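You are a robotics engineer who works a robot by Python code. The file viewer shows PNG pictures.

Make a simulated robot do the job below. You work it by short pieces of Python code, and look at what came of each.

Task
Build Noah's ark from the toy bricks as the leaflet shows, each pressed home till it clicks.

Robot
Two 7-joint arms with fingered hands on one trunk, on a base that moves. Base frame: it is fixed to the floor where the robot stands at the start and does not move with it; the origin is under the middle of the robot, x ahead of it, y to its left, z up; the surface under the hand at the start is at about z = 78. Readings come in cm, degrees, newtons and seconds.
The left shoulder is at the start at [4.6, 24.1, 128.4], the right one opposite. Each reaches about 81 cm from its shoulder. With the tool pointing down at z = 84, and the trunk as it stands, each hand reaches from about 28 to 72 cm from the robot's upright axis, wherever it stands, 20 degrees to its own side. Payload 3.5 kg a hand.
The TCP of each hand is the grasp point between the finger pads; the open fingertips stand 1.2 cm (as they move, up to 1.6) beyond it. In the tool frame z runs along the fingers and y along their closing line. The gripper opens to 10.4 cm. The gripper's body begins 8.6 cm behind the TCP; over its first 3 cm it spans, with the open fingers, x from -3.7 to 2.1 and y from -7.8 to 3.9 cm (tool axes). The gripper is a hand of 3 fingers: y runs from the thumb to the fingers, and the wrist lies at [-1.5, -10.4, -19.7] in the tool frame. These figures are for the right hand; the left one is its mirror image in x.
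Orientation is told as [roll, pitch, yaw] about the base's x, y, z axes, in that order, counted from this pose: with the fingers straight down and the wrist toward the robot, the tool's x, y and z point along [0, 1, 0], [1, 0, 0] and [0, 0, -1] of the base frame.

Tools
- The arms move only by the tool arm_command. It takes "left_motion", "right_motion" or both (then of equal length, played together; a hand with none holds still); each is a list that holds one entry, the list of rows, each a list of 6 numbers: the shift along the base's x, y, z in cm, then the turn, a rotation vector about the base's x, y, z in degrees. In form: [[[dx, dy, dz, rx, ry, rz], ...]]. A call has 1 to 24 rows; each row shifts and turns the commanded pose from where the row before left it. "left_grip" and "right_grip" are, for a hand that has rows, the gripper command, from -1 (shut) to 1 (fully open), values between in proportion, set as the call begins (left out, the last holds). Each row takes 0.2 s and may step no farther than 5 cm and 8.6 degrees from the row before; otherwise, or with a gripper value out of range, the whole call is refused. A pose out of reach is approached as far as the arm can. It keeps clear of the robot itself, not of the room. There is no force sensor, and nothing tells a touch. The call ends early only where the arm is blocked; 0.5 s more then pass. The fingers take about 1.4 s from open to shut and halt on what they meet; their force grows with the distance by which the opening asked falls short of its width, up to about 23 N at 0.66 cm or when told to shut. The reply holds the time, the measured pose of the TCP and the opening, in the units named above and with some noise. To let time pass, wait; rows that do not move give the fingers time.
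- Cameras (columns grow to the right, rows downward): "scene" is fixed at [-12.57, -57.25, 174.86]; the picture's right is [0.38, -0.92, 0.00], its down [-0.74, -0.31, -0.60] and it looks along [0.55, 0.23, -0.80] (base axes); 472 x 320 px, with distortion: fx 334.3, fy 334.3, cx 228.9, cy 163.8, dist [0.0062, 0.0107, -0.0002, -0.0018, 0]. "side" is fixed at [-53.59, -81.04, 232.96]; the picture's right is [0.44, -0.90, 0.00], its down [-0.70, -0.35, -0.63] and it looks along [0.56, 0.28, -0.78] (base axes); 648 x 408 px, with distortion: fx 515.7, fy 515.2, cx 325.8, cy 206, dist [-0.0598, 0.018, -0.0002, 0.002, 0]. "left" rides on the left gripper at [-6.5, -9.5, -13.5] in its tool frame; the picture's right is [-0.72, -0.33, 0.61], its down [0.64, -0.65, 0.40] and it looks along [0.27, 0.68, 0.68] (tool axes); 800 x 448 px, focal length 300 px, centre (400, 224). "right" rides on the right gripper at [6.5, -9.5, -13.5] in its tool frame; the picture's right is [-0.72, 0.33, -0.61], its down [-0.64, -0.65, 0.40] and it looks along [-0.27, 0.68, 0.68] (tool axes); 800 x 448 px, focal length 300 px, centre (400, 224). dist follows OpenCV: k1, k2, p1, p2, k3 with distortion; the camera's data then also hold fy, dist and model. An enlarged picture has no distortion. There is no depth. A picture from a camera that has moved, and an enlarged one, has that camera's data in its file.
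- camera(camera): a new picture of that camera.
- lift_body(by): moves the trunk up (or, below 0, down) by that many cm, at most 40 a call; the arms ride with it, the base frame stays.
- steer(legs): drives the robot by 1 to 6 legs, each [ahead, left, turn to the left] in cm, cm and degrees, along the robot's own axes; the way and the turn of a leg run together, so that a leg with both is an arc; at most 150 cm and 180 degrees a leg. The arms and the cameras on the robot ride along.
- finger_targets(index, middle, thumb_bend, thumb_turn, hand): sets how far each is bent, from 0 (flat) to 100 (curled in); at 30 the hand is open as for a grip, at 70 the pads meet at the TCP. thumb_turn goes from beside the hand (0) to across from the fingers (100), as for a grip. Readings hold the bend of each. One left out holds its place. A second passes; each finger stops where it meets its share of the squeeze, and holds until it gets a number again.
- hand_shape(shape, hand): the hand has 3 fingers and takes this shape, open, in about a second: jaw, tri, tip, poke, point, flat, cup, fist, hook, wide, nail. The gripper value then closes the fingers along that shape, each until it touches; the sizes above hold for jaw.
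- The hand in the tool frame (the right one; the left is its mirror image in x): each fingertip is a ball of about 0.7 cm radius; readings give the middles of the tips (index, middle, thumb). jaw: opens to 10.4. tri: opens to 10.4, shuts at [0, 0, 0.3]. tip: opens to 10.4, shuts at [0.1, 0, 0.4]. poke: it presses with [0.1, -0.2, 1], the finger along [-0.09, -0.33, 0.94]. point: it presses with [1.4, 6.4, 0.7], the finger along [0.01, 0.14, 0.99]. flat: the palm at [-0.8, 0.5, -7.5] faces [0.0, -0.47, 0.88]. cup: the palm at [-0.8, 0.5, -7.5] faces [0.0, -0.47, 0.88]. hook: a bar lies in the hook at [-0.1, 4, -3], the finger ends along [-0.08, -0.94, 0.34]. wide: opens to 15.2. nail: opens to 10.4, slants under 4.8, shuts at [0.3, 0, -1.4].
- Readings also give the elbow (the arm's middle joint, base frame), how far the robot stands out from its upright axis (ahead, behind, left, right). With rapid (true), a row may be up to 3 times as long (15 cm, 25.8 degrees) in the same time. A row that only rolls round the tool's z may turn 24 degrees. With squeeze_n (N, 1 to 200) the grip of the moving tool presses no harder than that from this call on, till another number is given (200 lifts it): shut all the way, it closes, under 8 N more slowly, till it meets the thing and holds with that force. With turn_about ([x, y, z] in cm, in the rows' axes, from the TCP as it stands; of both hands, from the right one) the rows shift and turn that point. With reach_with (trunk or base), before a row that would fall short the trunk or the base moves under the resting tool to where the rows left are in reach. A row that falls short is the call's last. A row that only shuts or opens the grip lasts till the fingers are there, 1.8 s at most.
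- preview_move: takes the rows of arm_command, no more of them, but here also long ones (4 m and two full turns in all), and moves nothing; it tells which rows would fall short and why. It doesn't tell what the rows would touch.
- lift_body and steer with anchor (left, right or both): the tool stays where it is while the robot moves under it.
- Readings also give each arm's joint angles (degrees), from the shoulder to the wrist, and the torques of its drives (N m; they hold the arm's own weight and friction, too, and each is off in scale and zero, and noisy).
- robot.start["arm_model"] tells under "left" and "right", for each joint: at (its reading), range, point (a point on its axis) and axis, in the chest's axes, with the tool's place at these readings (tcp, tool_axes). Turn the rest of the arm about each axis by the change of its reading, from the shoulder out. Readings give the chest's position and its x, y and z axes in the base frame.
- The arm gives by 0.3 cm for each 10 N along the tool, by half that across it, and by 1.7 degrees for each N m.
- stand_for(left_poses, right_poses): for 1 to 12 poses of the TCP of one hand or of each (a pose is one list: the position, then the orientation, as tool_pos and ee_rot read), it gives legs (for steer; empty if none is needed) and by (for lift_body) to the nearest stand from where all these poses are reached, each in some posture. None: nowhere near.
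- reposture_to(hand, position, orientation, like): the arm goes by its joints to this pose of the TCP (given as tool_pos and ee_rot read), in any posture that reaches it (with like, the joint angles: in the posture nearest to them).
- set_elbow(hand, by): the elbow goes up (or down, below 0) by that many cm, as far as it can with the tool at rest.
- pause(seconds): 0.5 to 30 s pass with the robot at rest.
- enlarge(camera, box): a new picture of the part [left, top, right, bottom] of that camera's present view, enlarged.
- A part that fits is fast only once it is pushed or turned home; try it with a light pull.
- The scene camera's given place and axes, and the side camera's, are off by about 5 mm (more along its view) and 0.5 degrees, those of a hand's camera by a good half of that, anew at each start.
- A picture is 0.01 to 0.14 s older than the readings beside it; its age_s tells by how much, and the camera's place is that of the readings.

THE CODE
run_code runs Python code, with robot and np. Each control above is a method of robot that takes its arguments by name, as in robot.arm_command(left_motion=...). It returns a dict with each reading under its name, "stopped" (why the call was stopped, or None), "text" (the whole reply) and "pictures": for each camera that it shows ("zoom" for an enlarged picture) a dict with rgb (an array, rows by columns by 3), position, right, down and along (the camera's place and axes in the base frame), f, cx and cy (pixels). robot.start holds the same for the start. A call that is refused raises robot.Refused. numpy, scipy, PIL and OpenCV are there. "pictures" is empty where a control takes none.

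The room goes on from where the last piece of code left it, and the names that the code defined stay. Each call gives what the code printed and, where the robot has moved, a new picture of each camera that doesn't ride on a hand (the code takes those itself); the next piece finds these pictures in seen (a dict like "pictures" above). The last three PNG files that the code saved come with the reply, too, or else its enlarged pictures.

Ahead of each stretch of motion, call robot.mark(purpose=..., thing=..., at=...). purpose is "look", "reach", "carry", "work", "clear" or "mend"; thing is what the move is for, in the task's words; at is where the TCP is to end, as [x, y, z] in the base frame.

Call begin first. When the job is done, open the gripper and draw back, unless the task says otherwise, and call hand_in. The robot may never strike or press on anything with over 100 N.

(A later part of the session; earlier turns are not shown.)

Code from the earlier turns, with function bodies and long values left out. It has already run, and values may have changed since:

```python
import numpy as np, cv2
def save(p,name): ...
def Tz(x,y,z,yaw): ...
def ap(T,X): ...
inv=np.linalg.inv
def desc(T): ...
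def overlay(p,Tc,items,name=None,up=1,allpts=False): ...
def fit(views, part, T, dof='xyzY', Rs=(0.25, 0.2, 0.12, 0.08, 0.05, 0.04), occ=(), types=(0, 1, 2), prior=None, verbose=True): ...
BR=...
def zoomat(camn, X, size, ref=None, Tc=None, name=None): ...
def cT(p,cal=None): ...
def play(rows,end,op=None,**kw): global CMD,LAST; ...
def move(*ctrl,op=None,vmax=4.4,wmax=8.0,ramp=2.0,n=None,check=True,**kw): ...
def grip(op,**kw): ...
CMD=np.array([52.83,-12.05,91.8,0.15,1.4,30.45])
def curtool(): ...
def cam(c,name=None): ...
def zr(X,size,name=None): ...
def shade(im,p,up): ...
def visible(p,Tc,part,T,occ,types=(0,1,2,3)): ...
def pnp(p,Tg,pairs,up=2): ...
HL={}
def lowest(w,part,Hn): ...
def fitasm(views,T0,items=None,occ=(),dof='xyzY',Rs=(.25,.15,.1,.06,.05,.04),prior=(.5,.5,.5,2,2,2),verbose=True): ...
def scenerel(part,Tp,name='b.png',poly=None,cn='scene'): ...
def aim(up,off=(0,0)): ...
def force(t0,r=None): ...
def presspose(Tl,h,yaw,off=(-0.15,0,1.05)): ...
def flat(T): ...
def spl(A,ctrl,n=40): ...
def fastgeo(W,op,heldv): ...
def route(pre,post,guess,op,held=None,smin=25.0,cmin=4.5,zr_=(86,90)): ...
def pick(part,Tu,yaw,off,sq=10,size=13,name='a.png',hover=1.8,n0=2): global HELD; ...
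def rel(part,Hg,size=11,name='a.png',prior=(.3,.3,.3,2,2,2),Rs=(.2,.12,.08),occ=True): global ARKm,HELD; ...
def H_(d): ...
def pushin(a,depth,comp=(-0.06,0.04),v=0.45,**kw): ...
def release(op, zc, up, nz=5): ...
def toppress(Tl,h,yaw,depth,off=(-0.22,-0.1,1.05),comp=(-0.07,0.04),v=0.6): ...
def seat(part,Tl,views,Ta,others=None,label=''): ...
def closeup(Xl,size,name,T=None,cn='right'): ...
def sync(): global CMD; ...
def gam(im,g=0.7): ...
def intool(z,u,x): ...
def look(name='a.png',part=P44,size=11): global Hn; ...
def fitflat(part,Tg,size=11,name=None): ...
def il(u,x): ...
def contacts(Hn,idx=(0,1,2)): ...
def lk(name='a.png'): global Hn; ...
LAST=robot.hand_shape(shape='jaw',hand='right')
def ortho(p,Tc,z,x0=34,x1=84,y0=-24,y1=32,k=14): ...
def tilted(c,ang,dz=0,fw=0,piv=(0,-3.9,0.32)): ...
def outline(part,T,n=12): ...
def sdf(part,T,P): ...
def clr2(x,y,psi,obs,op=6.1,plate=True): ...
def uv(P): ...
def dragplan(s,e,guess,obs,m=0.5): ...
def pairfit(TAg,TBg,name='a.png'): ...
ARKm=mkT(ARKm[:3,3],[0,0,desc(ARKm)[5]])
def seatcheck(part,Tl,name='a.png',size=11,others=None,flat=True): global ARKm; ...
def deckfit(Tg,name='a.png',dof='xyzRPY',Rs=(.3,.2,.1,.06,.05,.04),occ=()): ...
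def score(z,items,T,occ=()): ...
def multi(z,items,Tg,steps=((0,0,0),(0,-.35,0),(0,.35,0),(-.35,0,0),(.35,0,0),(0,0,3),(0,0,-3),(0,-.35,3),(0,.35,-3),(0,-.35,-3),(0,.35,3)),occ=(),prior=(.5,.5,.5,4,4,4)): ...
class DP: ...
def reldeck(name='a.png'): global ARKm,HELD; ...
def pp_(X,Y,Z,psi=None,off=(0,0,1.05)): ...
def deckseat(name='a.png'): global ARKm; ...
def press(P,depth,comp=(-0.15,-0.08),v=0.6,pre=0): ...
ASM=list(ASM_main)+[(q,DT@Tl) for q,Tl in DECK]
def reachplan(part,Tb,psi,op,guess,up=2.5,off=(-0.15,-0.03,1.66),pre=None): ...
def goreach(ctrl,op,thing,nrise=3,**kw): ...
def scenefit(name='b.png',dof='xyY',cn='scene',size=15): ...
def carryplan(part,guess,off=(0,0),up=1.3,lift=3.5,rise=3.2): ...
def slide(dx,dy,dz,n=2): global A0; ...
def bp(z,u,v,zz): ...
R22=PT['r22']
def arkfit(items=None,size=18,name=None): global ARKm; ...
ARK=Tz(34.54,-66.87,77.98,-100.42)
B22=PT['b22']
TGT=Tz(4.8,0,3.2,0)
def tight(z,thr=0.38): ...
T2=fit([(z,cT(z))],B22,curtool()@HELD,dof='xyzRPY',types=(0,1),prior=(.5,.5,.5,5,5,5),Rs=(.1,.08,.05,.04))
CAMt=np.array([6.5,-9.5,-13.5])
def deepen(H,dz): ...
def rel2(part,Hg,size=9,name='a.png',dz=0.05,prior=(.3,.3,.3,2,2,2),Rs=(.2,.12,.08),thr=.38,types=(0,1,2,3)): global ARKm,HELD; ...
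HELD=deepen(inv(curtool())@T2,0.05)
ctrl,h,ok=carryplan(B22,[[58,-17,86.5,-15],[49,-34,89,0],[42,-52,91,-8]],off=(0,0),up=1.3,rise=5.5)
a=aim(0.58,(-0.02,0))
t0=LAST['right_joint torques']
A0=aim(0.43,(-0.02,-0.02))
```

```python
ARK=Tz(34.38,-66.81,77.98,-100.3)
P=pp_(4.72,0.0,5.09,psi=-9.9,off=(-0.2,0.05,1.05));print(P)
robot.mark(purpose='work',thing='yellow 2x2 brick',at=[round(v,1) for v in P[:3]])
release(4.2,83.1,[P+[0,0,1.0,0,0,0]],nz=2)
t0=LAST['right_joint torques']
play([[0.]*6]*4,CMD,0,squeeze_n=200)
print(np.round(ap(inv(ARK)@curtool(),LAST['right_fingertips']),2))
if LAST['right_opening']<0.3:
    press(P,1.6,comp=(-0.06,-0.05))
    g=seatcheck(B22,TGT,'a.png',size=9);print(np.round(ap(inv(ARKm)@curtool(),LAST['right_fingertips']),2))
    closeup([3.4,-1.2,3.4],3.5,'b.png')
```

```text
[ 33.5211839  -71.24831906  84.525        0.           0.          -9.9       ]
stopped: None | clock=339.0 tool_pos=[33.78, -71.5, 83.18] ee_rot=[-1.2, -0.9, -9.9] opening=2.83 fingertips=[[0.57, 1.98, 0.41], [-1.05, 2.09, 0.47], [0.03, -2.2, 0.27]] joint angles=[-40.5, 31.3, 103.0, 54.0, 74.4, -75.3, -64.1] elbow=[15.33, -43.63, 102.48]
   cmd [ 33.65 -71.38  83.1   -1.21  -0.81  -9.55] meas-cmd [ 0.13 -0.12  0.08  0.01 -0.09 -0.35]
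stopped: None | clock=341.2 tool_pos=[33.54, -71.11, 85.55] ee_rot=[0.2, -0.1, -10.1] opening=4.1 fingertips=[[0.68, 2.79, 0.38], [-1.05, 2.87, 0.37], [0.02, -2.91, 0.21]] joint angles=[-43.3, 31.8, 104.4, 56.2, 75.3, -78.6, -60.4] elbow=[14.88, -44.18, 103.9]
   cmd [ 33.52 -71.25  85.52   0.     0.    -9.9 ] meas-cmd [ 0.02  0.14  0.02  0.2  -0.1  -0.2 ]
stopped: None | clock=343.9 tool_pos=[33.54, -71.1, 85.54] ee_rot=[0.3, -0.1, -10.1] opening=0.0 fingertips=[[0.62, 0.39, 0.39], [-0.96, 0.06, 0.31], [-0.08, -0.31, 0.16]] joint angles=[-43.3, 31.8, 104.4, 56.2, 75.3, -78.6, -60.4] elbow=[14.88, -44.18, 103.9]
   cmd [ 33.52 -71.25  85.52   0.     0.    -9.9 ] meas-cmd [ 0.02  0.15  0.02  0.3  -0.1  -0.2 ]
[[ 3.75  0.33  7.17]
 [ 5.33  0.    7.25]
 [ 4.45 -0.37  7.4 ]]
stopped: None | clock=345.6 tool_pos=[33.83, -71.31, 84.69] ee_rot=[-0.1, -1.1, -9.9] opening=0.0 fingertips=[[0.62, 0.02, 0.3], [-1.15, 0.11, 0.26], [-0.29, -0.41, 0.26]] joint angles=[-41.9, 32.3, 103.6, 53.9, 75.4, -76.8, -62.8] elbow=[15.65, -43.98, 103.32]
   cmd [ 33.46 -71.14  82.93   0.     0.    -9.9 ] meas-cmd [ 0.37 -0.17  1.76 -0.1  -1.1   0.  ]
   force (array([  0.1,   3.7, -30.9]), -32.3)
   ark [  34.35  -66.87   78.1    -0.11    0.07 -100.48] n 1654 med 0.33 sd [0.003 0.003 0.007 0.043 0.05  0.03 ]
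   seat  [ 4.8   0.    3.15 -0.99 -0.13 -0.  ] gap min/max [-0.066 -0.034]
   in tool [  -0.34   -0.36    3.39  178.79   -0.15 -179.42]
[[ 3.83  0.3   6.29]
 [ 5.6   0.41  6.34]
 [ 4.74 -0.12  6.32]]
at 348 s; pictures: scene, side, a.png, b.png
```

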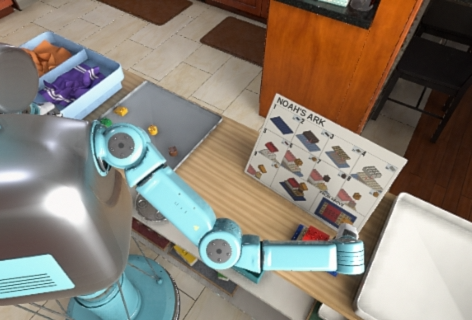

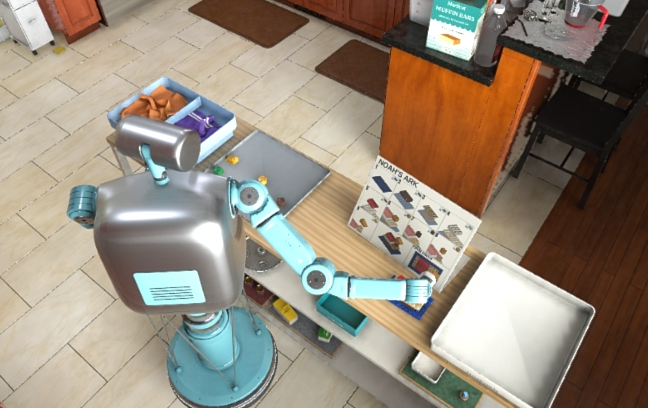

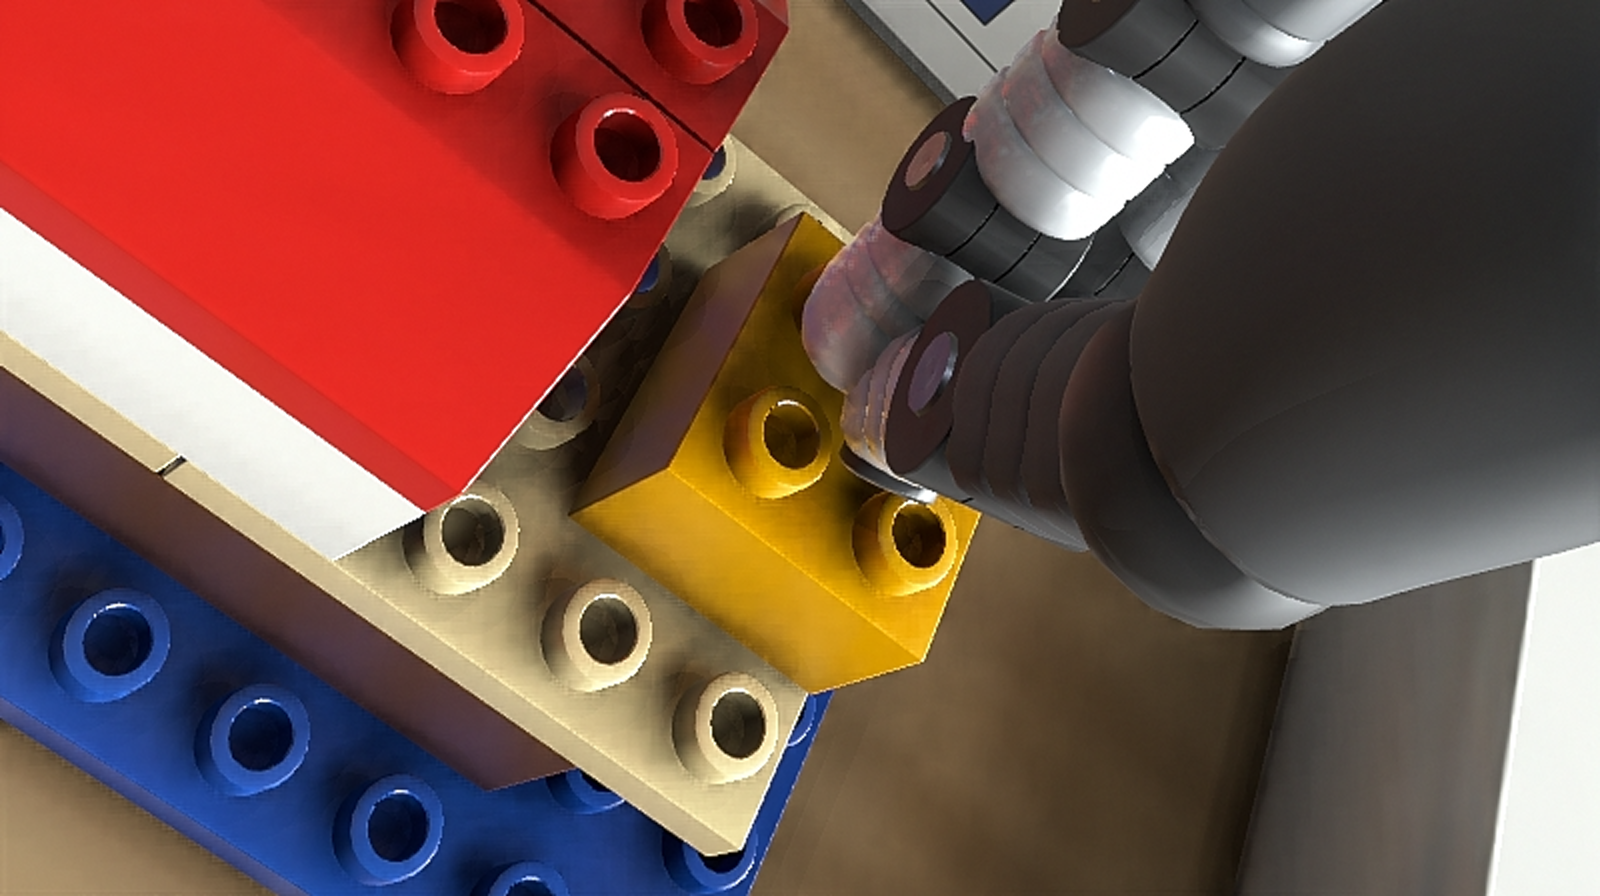

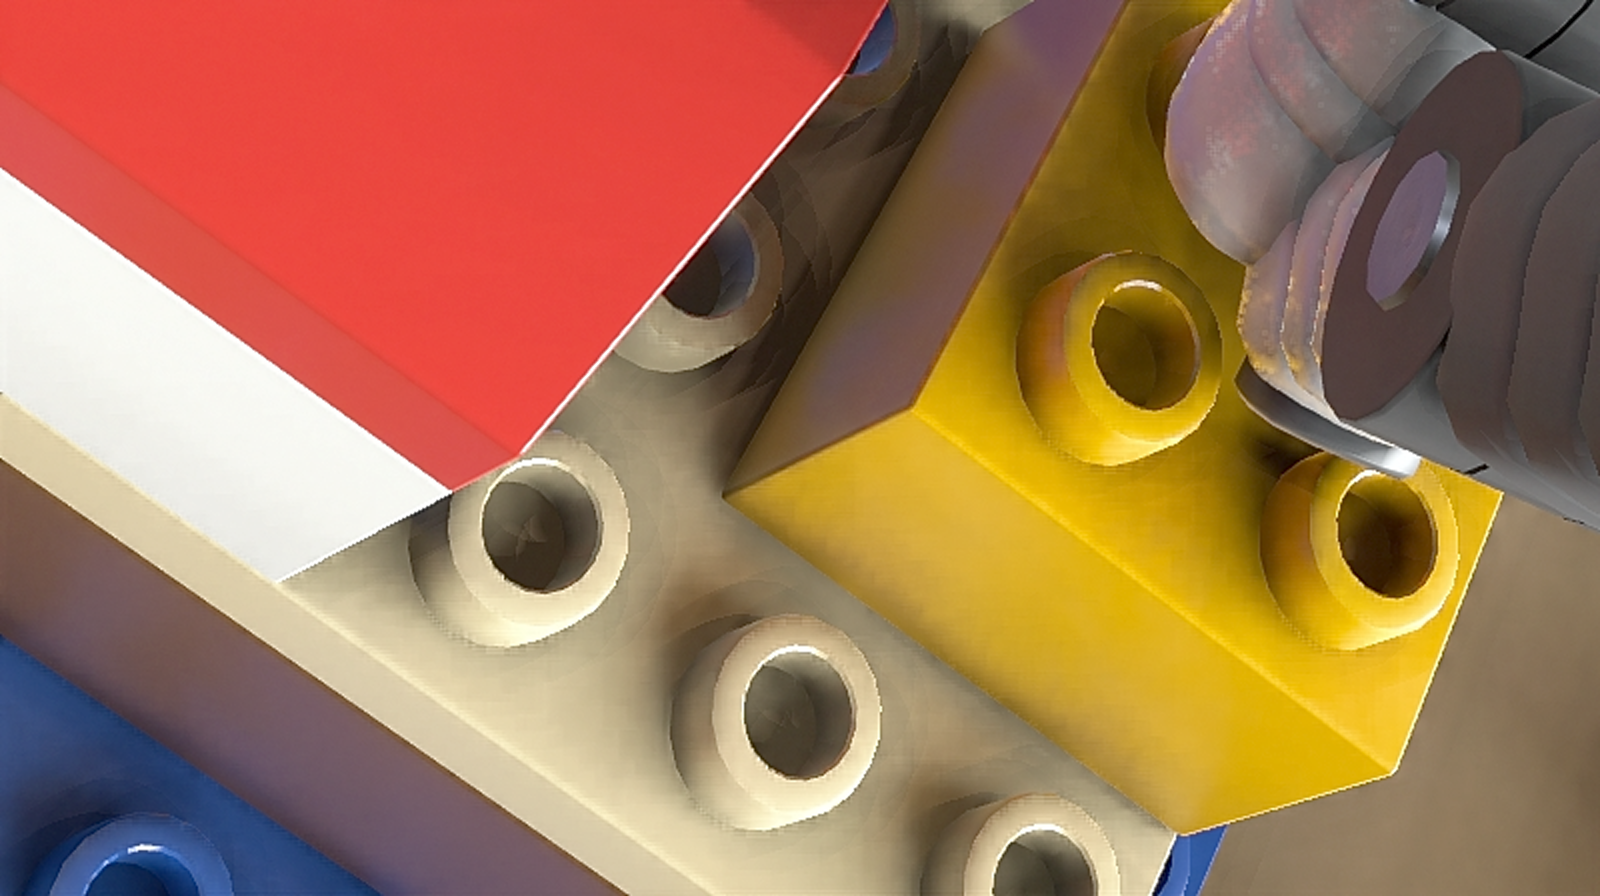

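```python
ASM.append((B22,TGT.copy()));ARK=Tz(34.35,-66.85,77.98,-100.45)
zz=zoomat('scene',[50.5,-8.9,79],16,Tc=cT(cam('scene')))
Tbr=fit([(zz,cT(zz))],R22,BR['bround'][1],dof='xyY',Rs=(.4,.3,.2,.12,.08));save(overlay(zz,cT(zz),[(R22,Tbr)],None,3),'a.png')
BR['bround'][1]=Tbr;yb=desc(Tbr)[5]
ctrl,g,ok=reachplan(R22,Tbr,yb+90,4.9,[[39,-54,90,3],[45,-36,88.5,22],[49,-20,86.5,35]],up=3.6,off=(-0.2,-0.05,1.65))
print(g)
```

```text
[ 50.58  -8.92  78.34   0.     0.   -51.37] n 123 med px 0.25 sd [0.014 0.015 0.882]
[[40.6, -51.8, 89.9, 6.5], [43.5, -39.6, 88.5, 16.3], [50.7, -28.2, 86.4, 28.0]]
rows 19 swd min/max 25.0 54.6 at [ 50.5 -14.2  85.1   0.    0.   35.6] leaflet 5.7 at [ 33.5 -71.1  82.9   0.    0.   -9.9]
every row is in reach
[[33.5, -71.1, 82.9, -9.9], [33.5, -71.1, 84.0, -9.9], [33.5, -70.9, 87.2, -9.7], [34.8, -67.5, 88.9, -6.8], [36.3, -63.5, 89.2, -3.4], [37.7, -59.4, 89.4, 0.0], [39.1, -55.3, 89.5, 3.5], [40.4, -51.2, 89.5, 6.9], [41.7, -47.0, 89.2, 10.3], [43.0, -42.9, 88.8, 13.8], [44.6, -38.9, 88.2, 17.3], [46.4, -35.1, 87.6, 21.0], [48.1, -31.1, 87.1, 24.5], [49.4, -27.0, 86.5, 27.7], [50.1, -22.8, 86.1, 30.6], [50.4, -18.5, 85.7, 33.2], [50.5, -14.2, 85.1, 35.6], [50.5, -10.1, 83.9, 37.9], [50.5, -8.7, 81.1, 38.6], [50.5, -8.7, 80.0, 38.6]]
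[50.4956852  -8.73575672 80.03        0.          0.         38.63      ]
at 352 s; pictures: scene, side, a.png
```

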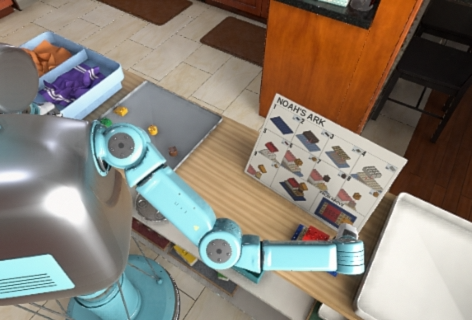

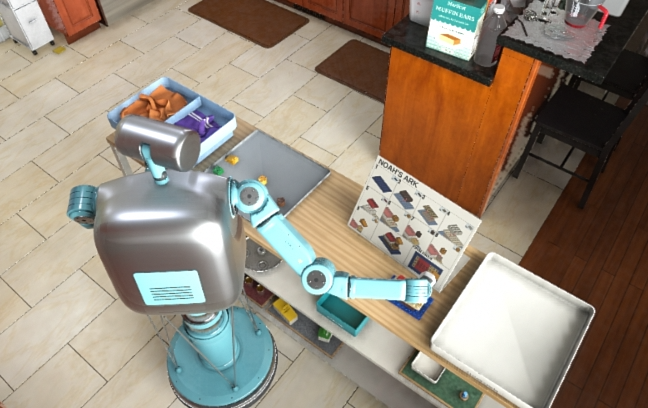

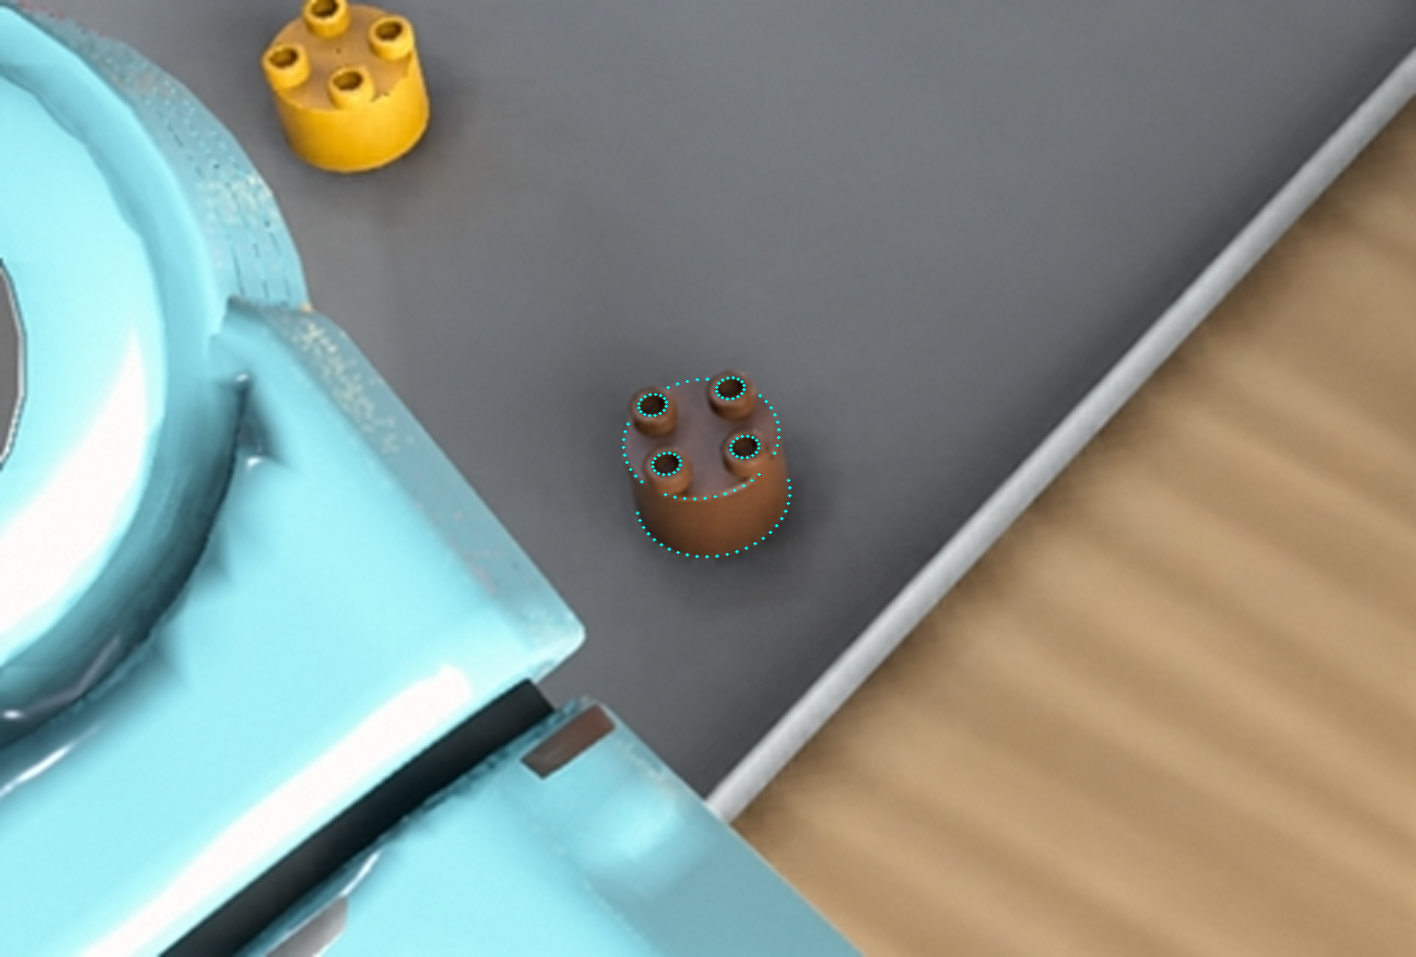

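```python
goreach(ctrl,4.9,'brown round brick',nrise=4)
Tb,Hn=fitflat(R22,Tbr,size=9,name='a.png')
if abs(Hn[0,3]+0.2)<0.25 and abs(Hn[1,3]+0.05)<0.3:
    grip(0,squeeze_n=7)
    cam('right');z=zr(ap(Tb,[0,0,1]),9);zt=tight(z,0.25);HL['z']=z
    T=fit([(zt,cT(z))],R22,Tb,dof='xyzY',types=(0,),prior=(.5,.5,.1,5,5,5),Rs=(.3,.2,.12,.08))
    T=fit([(zt,cT(z))],R22,T,dof='xyzRPY',types=(0,1,2,3),prior=(.5,.5,.5,5,5,5),Rs=(.08,.05,.04));HELD=inv(curtool())@T;print(desc(HELD))
    save(shade(overlay(zt,cT(z),[(R22,T)],None,2),zt,2),'b.png')
```

```text
stopped: None | clock=352.8 tool_pos=[33.46, -71.1, 88.35] ee_rot=[0.3, -0.1, -10.0] opening=0.0 fingertips=[[0.42, 0.44, 0.41], [-1.12, 0.15, 0.28], [-0.17, -0.24, 0.16]] joint angles=[-45.7, 31.5, 106.0, 59.7, 76.3, -80.9, -57.1] elbow=[14.25, -44.53, 104.4]
   cmd [ 33.46 -71.14  88.29   0.     0.    -9.9 ] meas-cmd [ 0.    0.04  0.06  0.3  -0.1  -0.1 ]
stopped: None | clock=357.3 tool_pos=[50.48, -8.66, 79.97] ee_rot=[0.3, 0.1, 38.7] opening=4.72 fingertips=[[0.58, 3.23, 0.42], [-1.09, 3.07, 0.36], [-0.03, -3.24, 0.33]] joint angles=[-10.8, 13.0, 13.9, 134.0, 24.3, -80.1, -8.0] elbow=[20.29, -28.5, 89.86]
   cmd [50.5  -8.74 80.03  0.    0.   38.63] meas-cmd [-0.02  0.08 -0.06  0.3   0.1   0.07]
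[ 50.64  -8.91  78.3    0.42   0.29 -51.02] n 75 med px 0.37 sd [0.042 0.021 0.055 0.525 0.497 0.489]
   in tool [  -0.31   -0.02    1.67 -179.49    0.01  179.72]
stopped: None | clock=359.0 tool_pos=[50.49, -8.66, 79.98] ee_rot=[0.3, 0.1, 38.5] opening=2.69 fingertips=[[0.63, 1.87, 0.44], [-1.13, 1.83, 0.34], [-0.05, -2.19, 0.3]] joint angles=[-10.8, 13.0, 13.9, 134.0, 24.3, -80.2, -7.9] elbow=[20.29, -28.5, 89.86]
   cmd [50.5  -8.74 80.03  0.    0.   38.63] meas-cmd [-0.01  0.08 -0.05  0.3   0.1  -0.13]
[ 50.67  -8.92  78.27   0.42   0.29 -53.04] n 51 med px 0.32 sd [0.098 0.012 0.111 0.58 ]
[ 50.56  -8.93  78.33  -0.77   1.06 -52.77] n 83 med px 0.37 sd [0.058 0.028 0.067 0.64  0.514 0.436]
[  -0.27   -0.11    1.65  179.34   -0.76 -178.74]
at 359 s; pictures: scene, side, a.png, b.png
```

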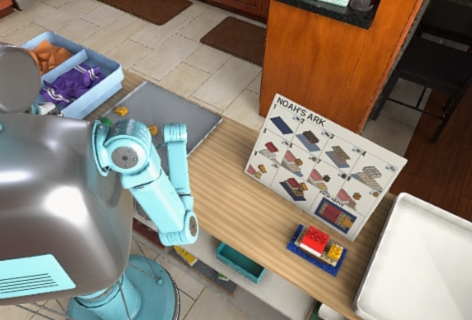

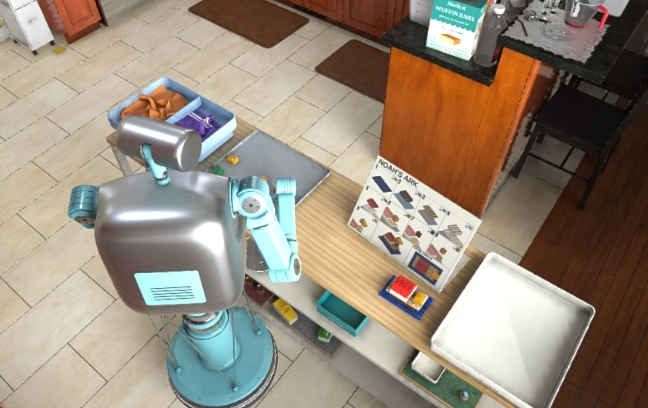

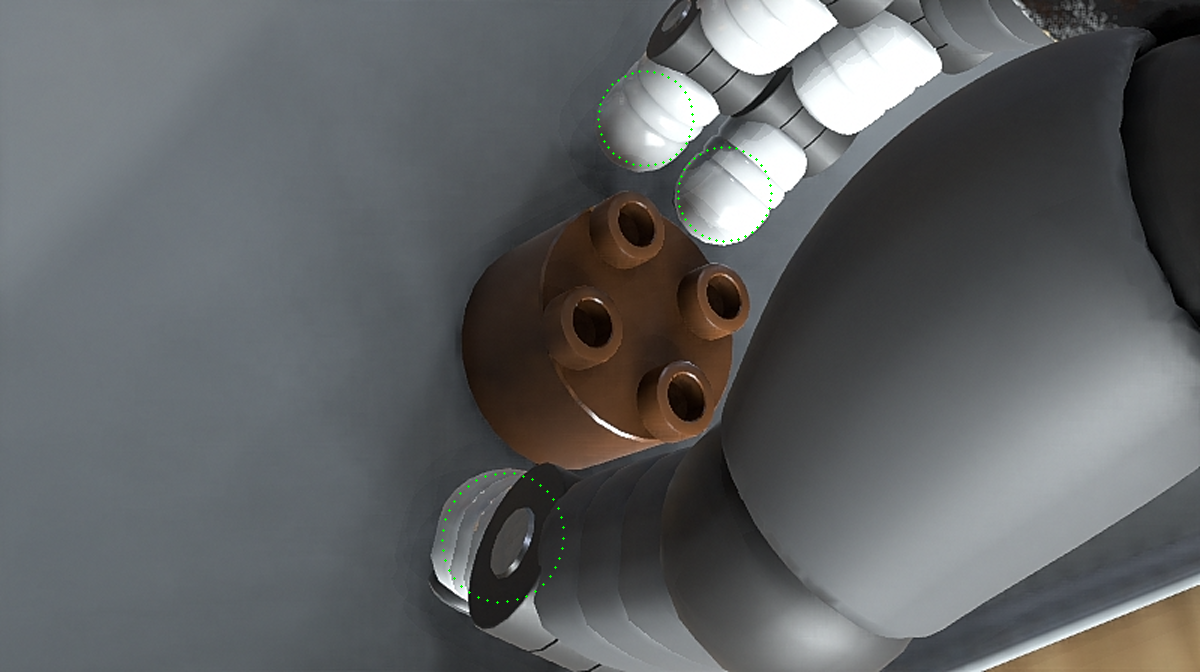

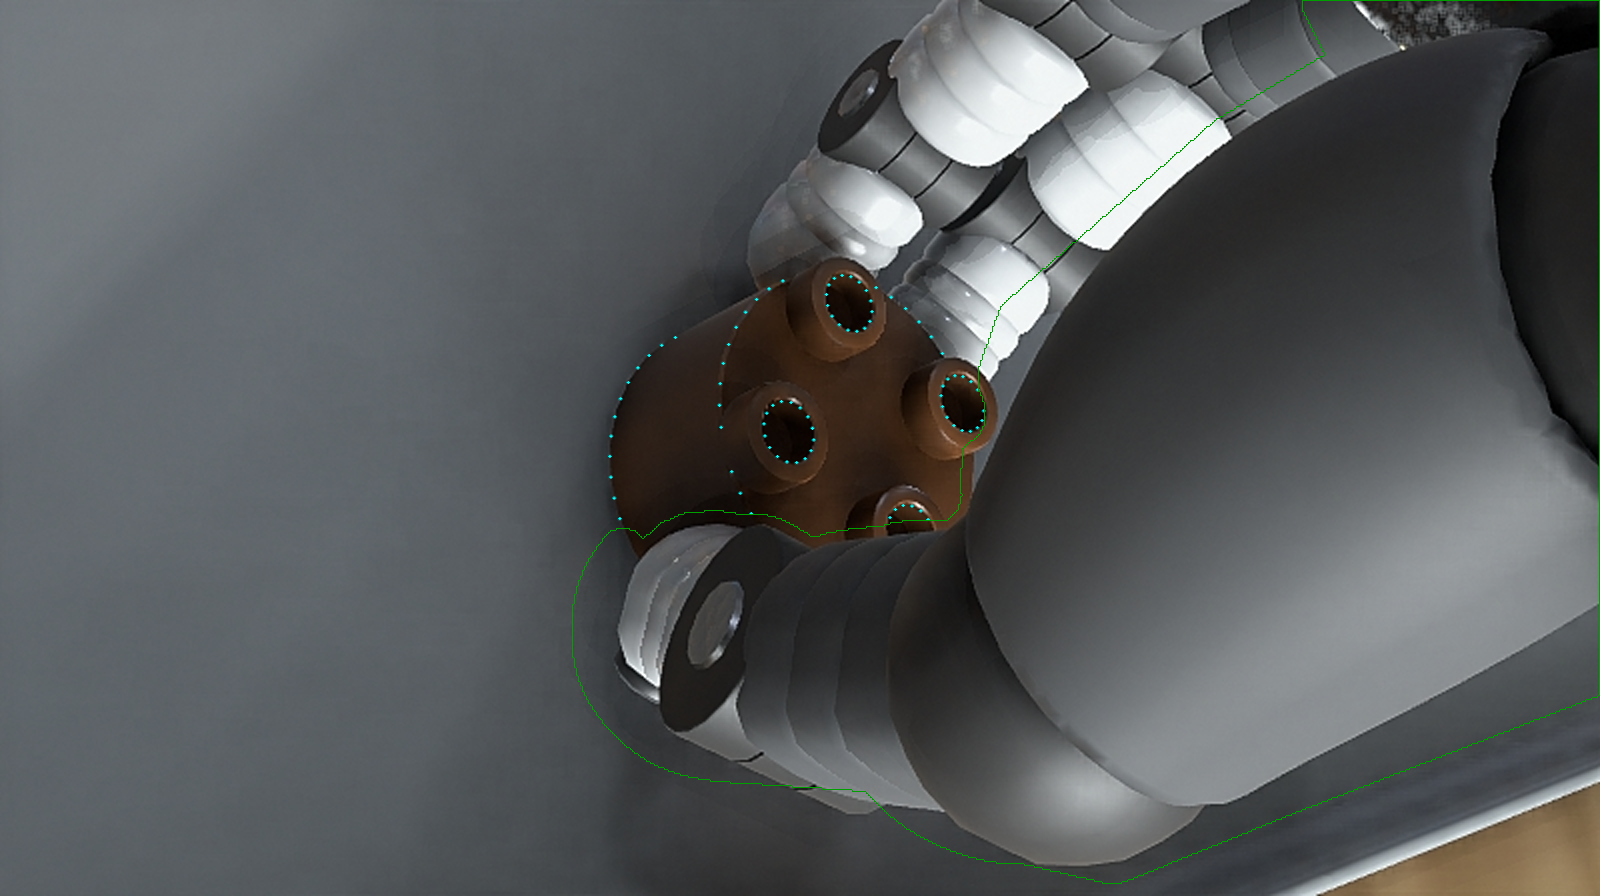

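```python
TGT=Tz(4.8,0,5.12,0)
Ts=scenefit('b.png')
ctrl,h,ok=carryplan(R22,[[50,-24,86.5,28],[44,-39,89,16],[40,-53,91,4]],off=(0,0),up=1.3,rise=4)
print(h)
if ok and abs(h[5]+10)<5:
    robot.mark(purpose='carry',thing='brown round brick',at=[round(v,1) for v in (h[:3]-[0,0,1.0])])
    move(*ctrl,ramp=2.5)
    t0=LAST['right_joint torques']
    Rl=rel2(R22,HELD,dz=0,thr=.25)
```

```text
ark [  34.36  -66.78   77.98    0.      0.   -100.34] n 1556 med 0.27 sd [0.003 0.003 0.035]
[[51.7, -28.6, 86.4, 27.4], [43.7, -40.0, 89.0, 15.7], [41.1, -51.9, 90.9, 6.7]]
rows 19 swd min/max 25.0 53.7 at [ 50.8 -13.7  85.1   0.    0.   35.8] leaflet 6.1 at [ 47.5 -34.3  87.7   0.    0.   21.5]
every row is in reach
[[50.5, -8.7, 38.6, 78.4], [50.5, -8.7, 38.6, 79.4], [50.5, -9.6, 38.1, 82.4], [50.8, -13.7, 35.8, 83.5], [50.9, -17.9, 33.4, 83.9], [50.8, -22.1, 30.8, 84.4], [50.3, -26.3, 28.0, 84.8], [49.2, -30.4, 24.8, 85.4], [47.5, -34.3, 21.5, 86.0], [45.6, -38.0, 18.0, 86.8], [43.9, -41.8, 14.6, 87.5], [42.5, -45.8, 11.4, 88.2], [41.3, -49.8, 8.2, 88.6], [40.0, -53.9, 5.0, 88.9], [38.6, -57.9, 1.7, 89.0], [37.2, -61.9, -1.5, 88.9], [35.7, -65.9, -4.8, 88.7], [34.2, -69.8, -8.0, 88.0], [33.6, -71.3, -9.2, 85.5], [33.6, -71.3, -9.2, 84.4]]
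[ 33.61642721 -71.29792541  86.04932413  -0.77879931  -0.64772078  -9.18661705]
stopped: None | clock=363.3 tool_pos=[33.65, -71.24, 85.95] ee_rot=[-0.9, -0.7, -9.1] opening=2.46 fingertips=[[0.58, 1.76, 0.45], [-1.17, 1.91, 0.39], [-0.11, -2.2, 0.28]] joint angles=[-44.4, 31.0, 103.1, 57.7, 77.2, -77.3, -60.6] elbow=[14.03, -43.92, 103.85]
   cmd [ 33.62 -71.3   86.05  -0.78  -0.65  -9.19] meas-cmd [ 0.03  0.06 -0.1  -0.12 -0.05  0.09]
[ 33.5  -71.59  84.29  -0.     0.16 -99.58] n 85 med px 0.42 sd [0.058 0.037 0.07  0.508 0.608 0.404]
   ark [  34.41  -66.82   77.98    0.08   -0.1  -100.36] n 1820 med 0.33 sd [0.004 0.004 0.008 0.045 0.051 0.031]
   held [  -0.35   -0.11    1.67  179.29   -1.05 -179.51] 
   REL [ 4.87 -0.03  6.3  -0.08  0.26  0.78] target [4.8  0.   5.12 0.   0.   0.  ]
at 363 s; pictures: scene, side, b.png, a.png
```

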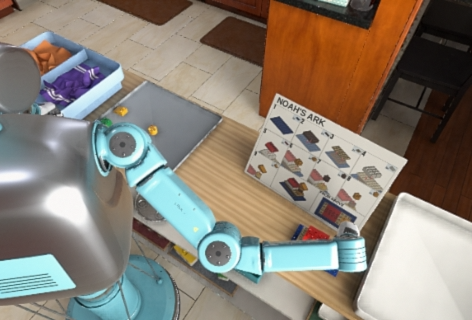

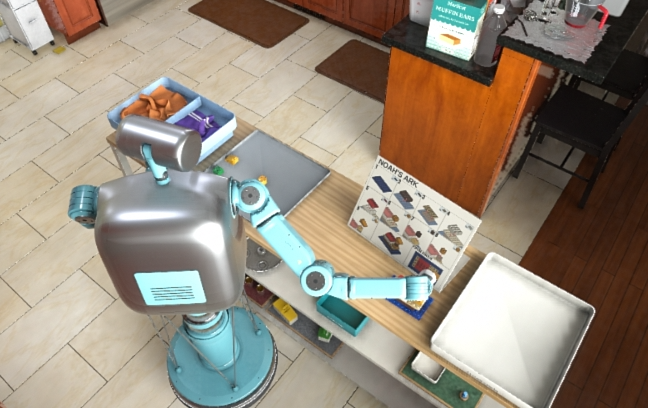

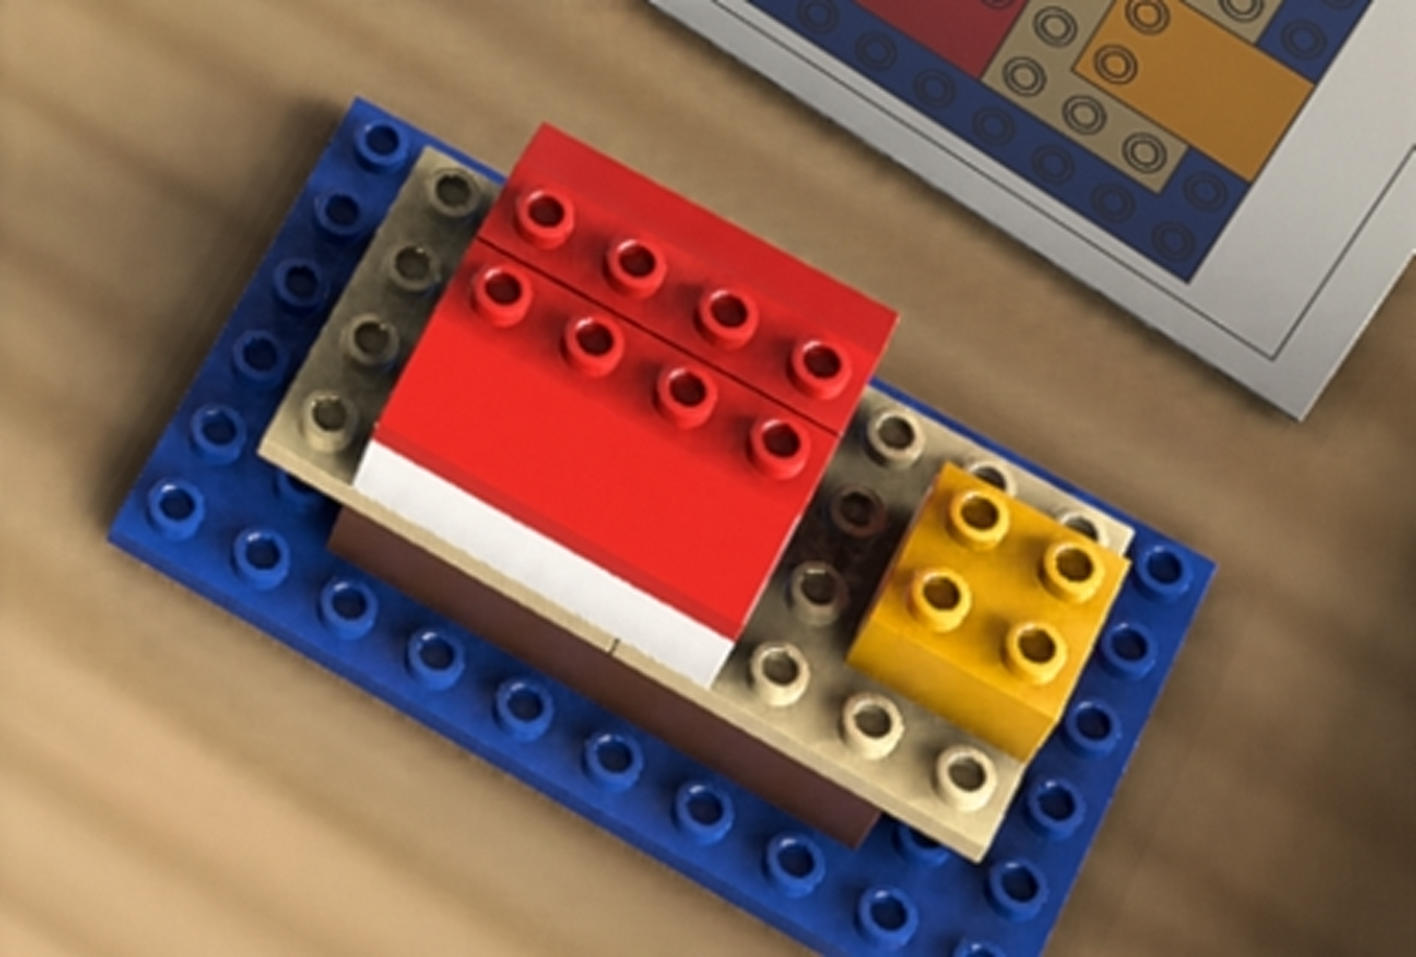

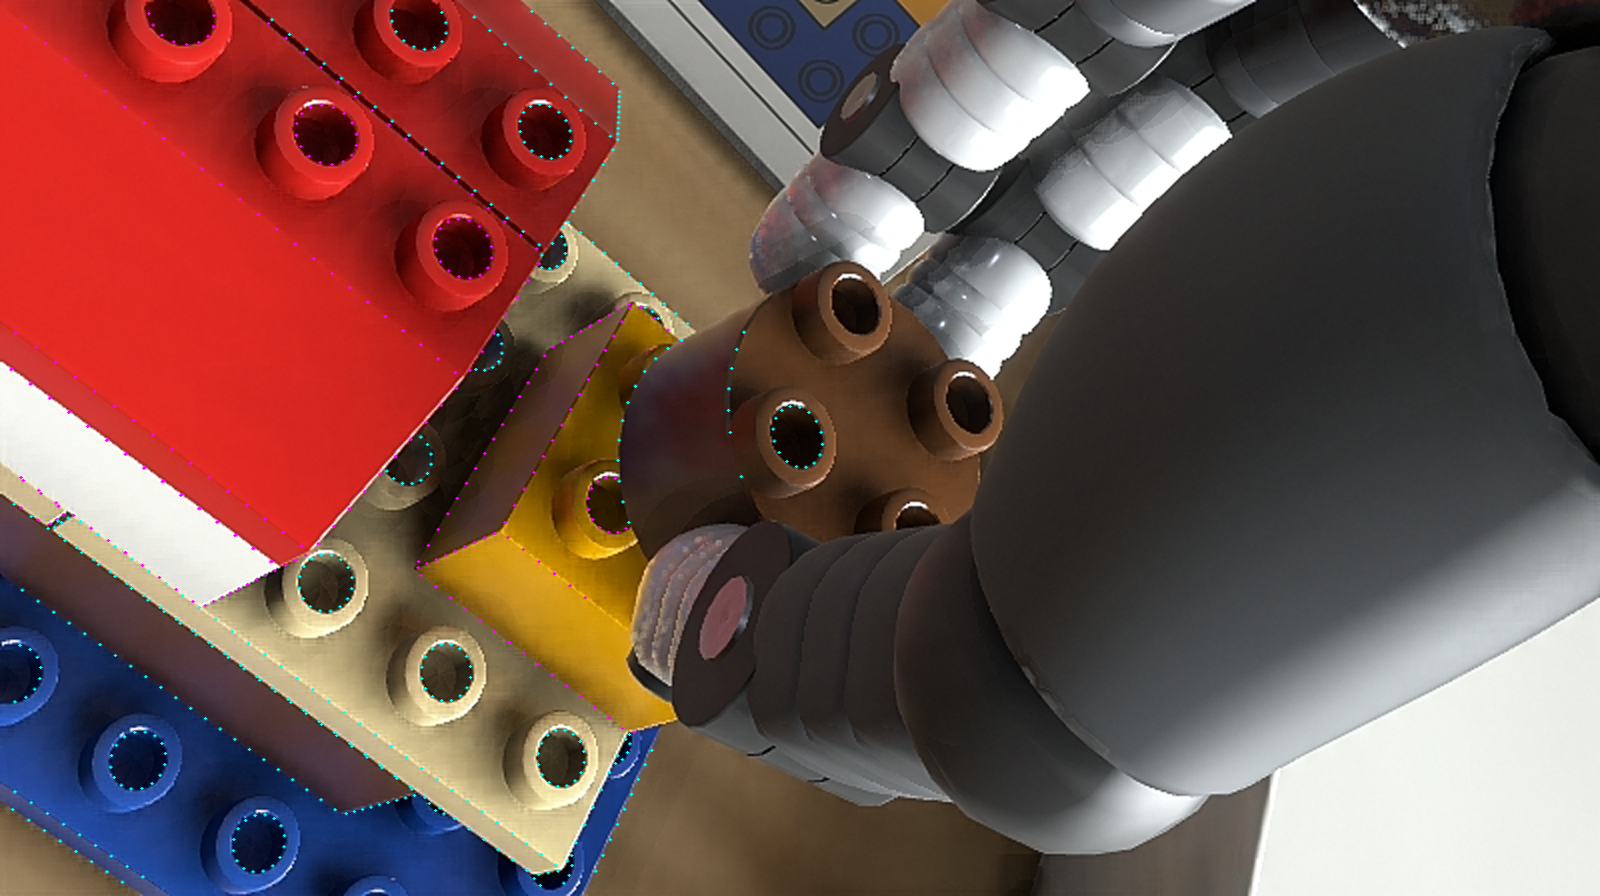

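```python
a=aim(0.58,(-0.02,0));print(a-CMD)
move(a,n=3,ramp=1,check=False)
Rl=rel2(R22,HELD,dz=0,thr=.25);print(force(t0))
```

```text
[ 0.04823575  0.08978955 -0.59997494 -0.2593228  -0.08020254 -0.77214447]
stopped: None | clock=364.2 tool_pos=[33.61, -71.18, 85.38] ee_rot=[-0.9, -0.7, -9.9] opening=2.55 fingertips=[[0.58, 1.76, 0.45], [-1.01, 1.85, 0.43], [-0.05, -2.25, 0.26]] joint angles=[-43.8, 30.6, 102.6, 57.9, 76.7, -76.4, -60.1] elbow=[14.39, -43.73, 103.65]
   cmd [ 33.66 -71.21  85.45  -1.04  -0.73  -9.96] meas-cmd [-0.05  0.03 -0.07  0.14  0.03  0.06]
[  33.39  -71.47   83.78   -0.1    -0.57 -100.71] n 84 med px 0.49 sd [0.061 0.04  0.074 0.516 0.628 0.377]
   ark [  34.34  -66.77   77.94    0.05   -0.02 -100.37] n 1768 med 0.35 sd [0.003 0.004 0.008 0.047 0.051 0.031]
   held [  -0.3    -0.19    1.6   179.18   -0.32 -179.2 ] 
   REL [ 4.8  -0.09  5.84 -0.16 -0.54 -0.34] target [4.8  0.   5.12 0.   0.   0.  ]
(array([ 0.7, -0.2,  0.2]), 0.7)
at 364 s; pictures: scene, side, a.png
```

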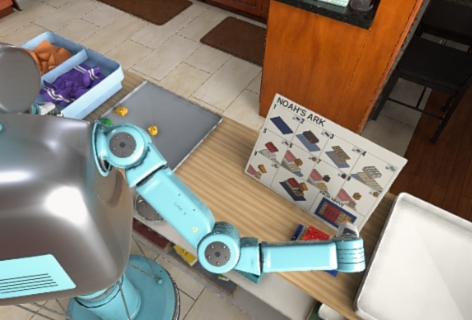

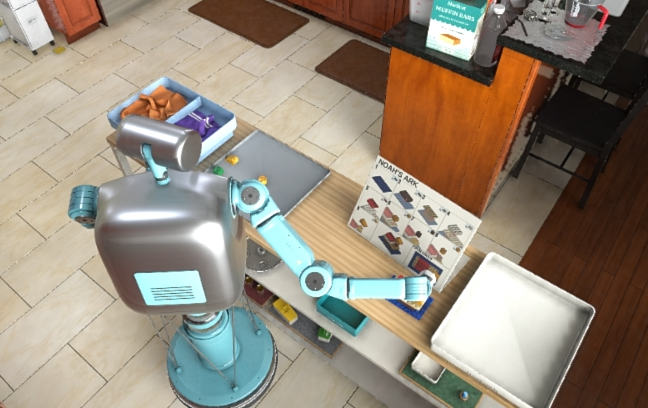

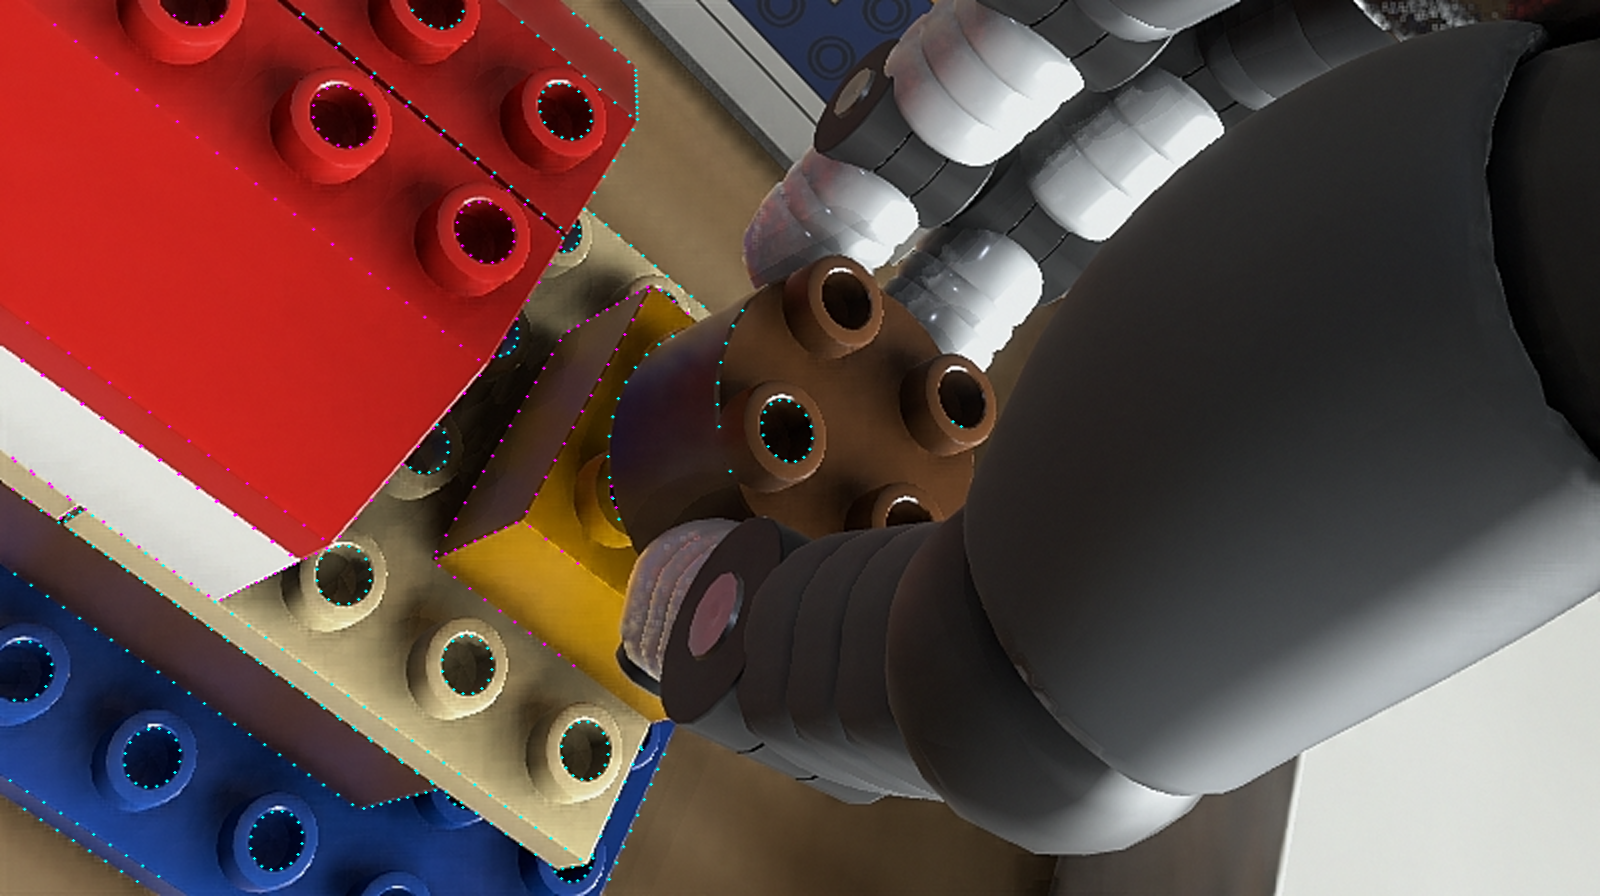

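```python
HELD=deepen(HELD,0.06)
t0=LAST['right_joint torques']
A0=aim(0.43,(-0.02,-0.02));A0[3:5]=CMD[3:5];print(A0-CMD)
pushin(A0,0.55,comp=(-0.06,0.04))
Rl=rel2(R22,HELD,dz=0,thr=.25)
```

```text
[ 0.02669914  0.02986466 -0.22666513  0.          0.          0.33509128]
stopped: None | clock=365.6 tool_pos=[33.75, -71.05, 84.88] ee_rot=[-1.0, -0.8, -9.9] opening=2.63 fingertips=[[0.58, 1.76, 0.45], [-1.13, 1.75, 0.28], [-0.05, -2.25, 0.26]] joint angles=[-43.2, 30.5, 102.2, 57.5, 76.6, -76.0, -60.7] elbow=[14.44, -43.7, 103.49]
   cmd [ 33.66 -71.16  84.67  -1.04  -0.73  -9.62] meas-cmd [ 0.09  0.11  0.21  0.04 -0.07 -0.28]
   force (array([ 1.5,  0. , -5.8]), -4.8)
[  33.54  -71.37   83.32    0.25   -0.31 -100.61] n 83 med px 0.45 sd [0.062 0.043 0.075 0.449 0.597 0.432]
   ark [  34.42  -66.67   77.9     0.01   -0.05 -100.73] n 1728 med 0.33 sd [0.004 0.004 0.007 0.045 0.051 0.031]
   held [  -0.32   -0.17    1.57  179.44   -0.68 -179.29] 
   REL [ 4.78  0.02  5.42  0.24 -0.26  0.12] target [4.8  0.   5.12 0.   0.   0.  ]
at 366 s; pictures: scene, side, a.png
```

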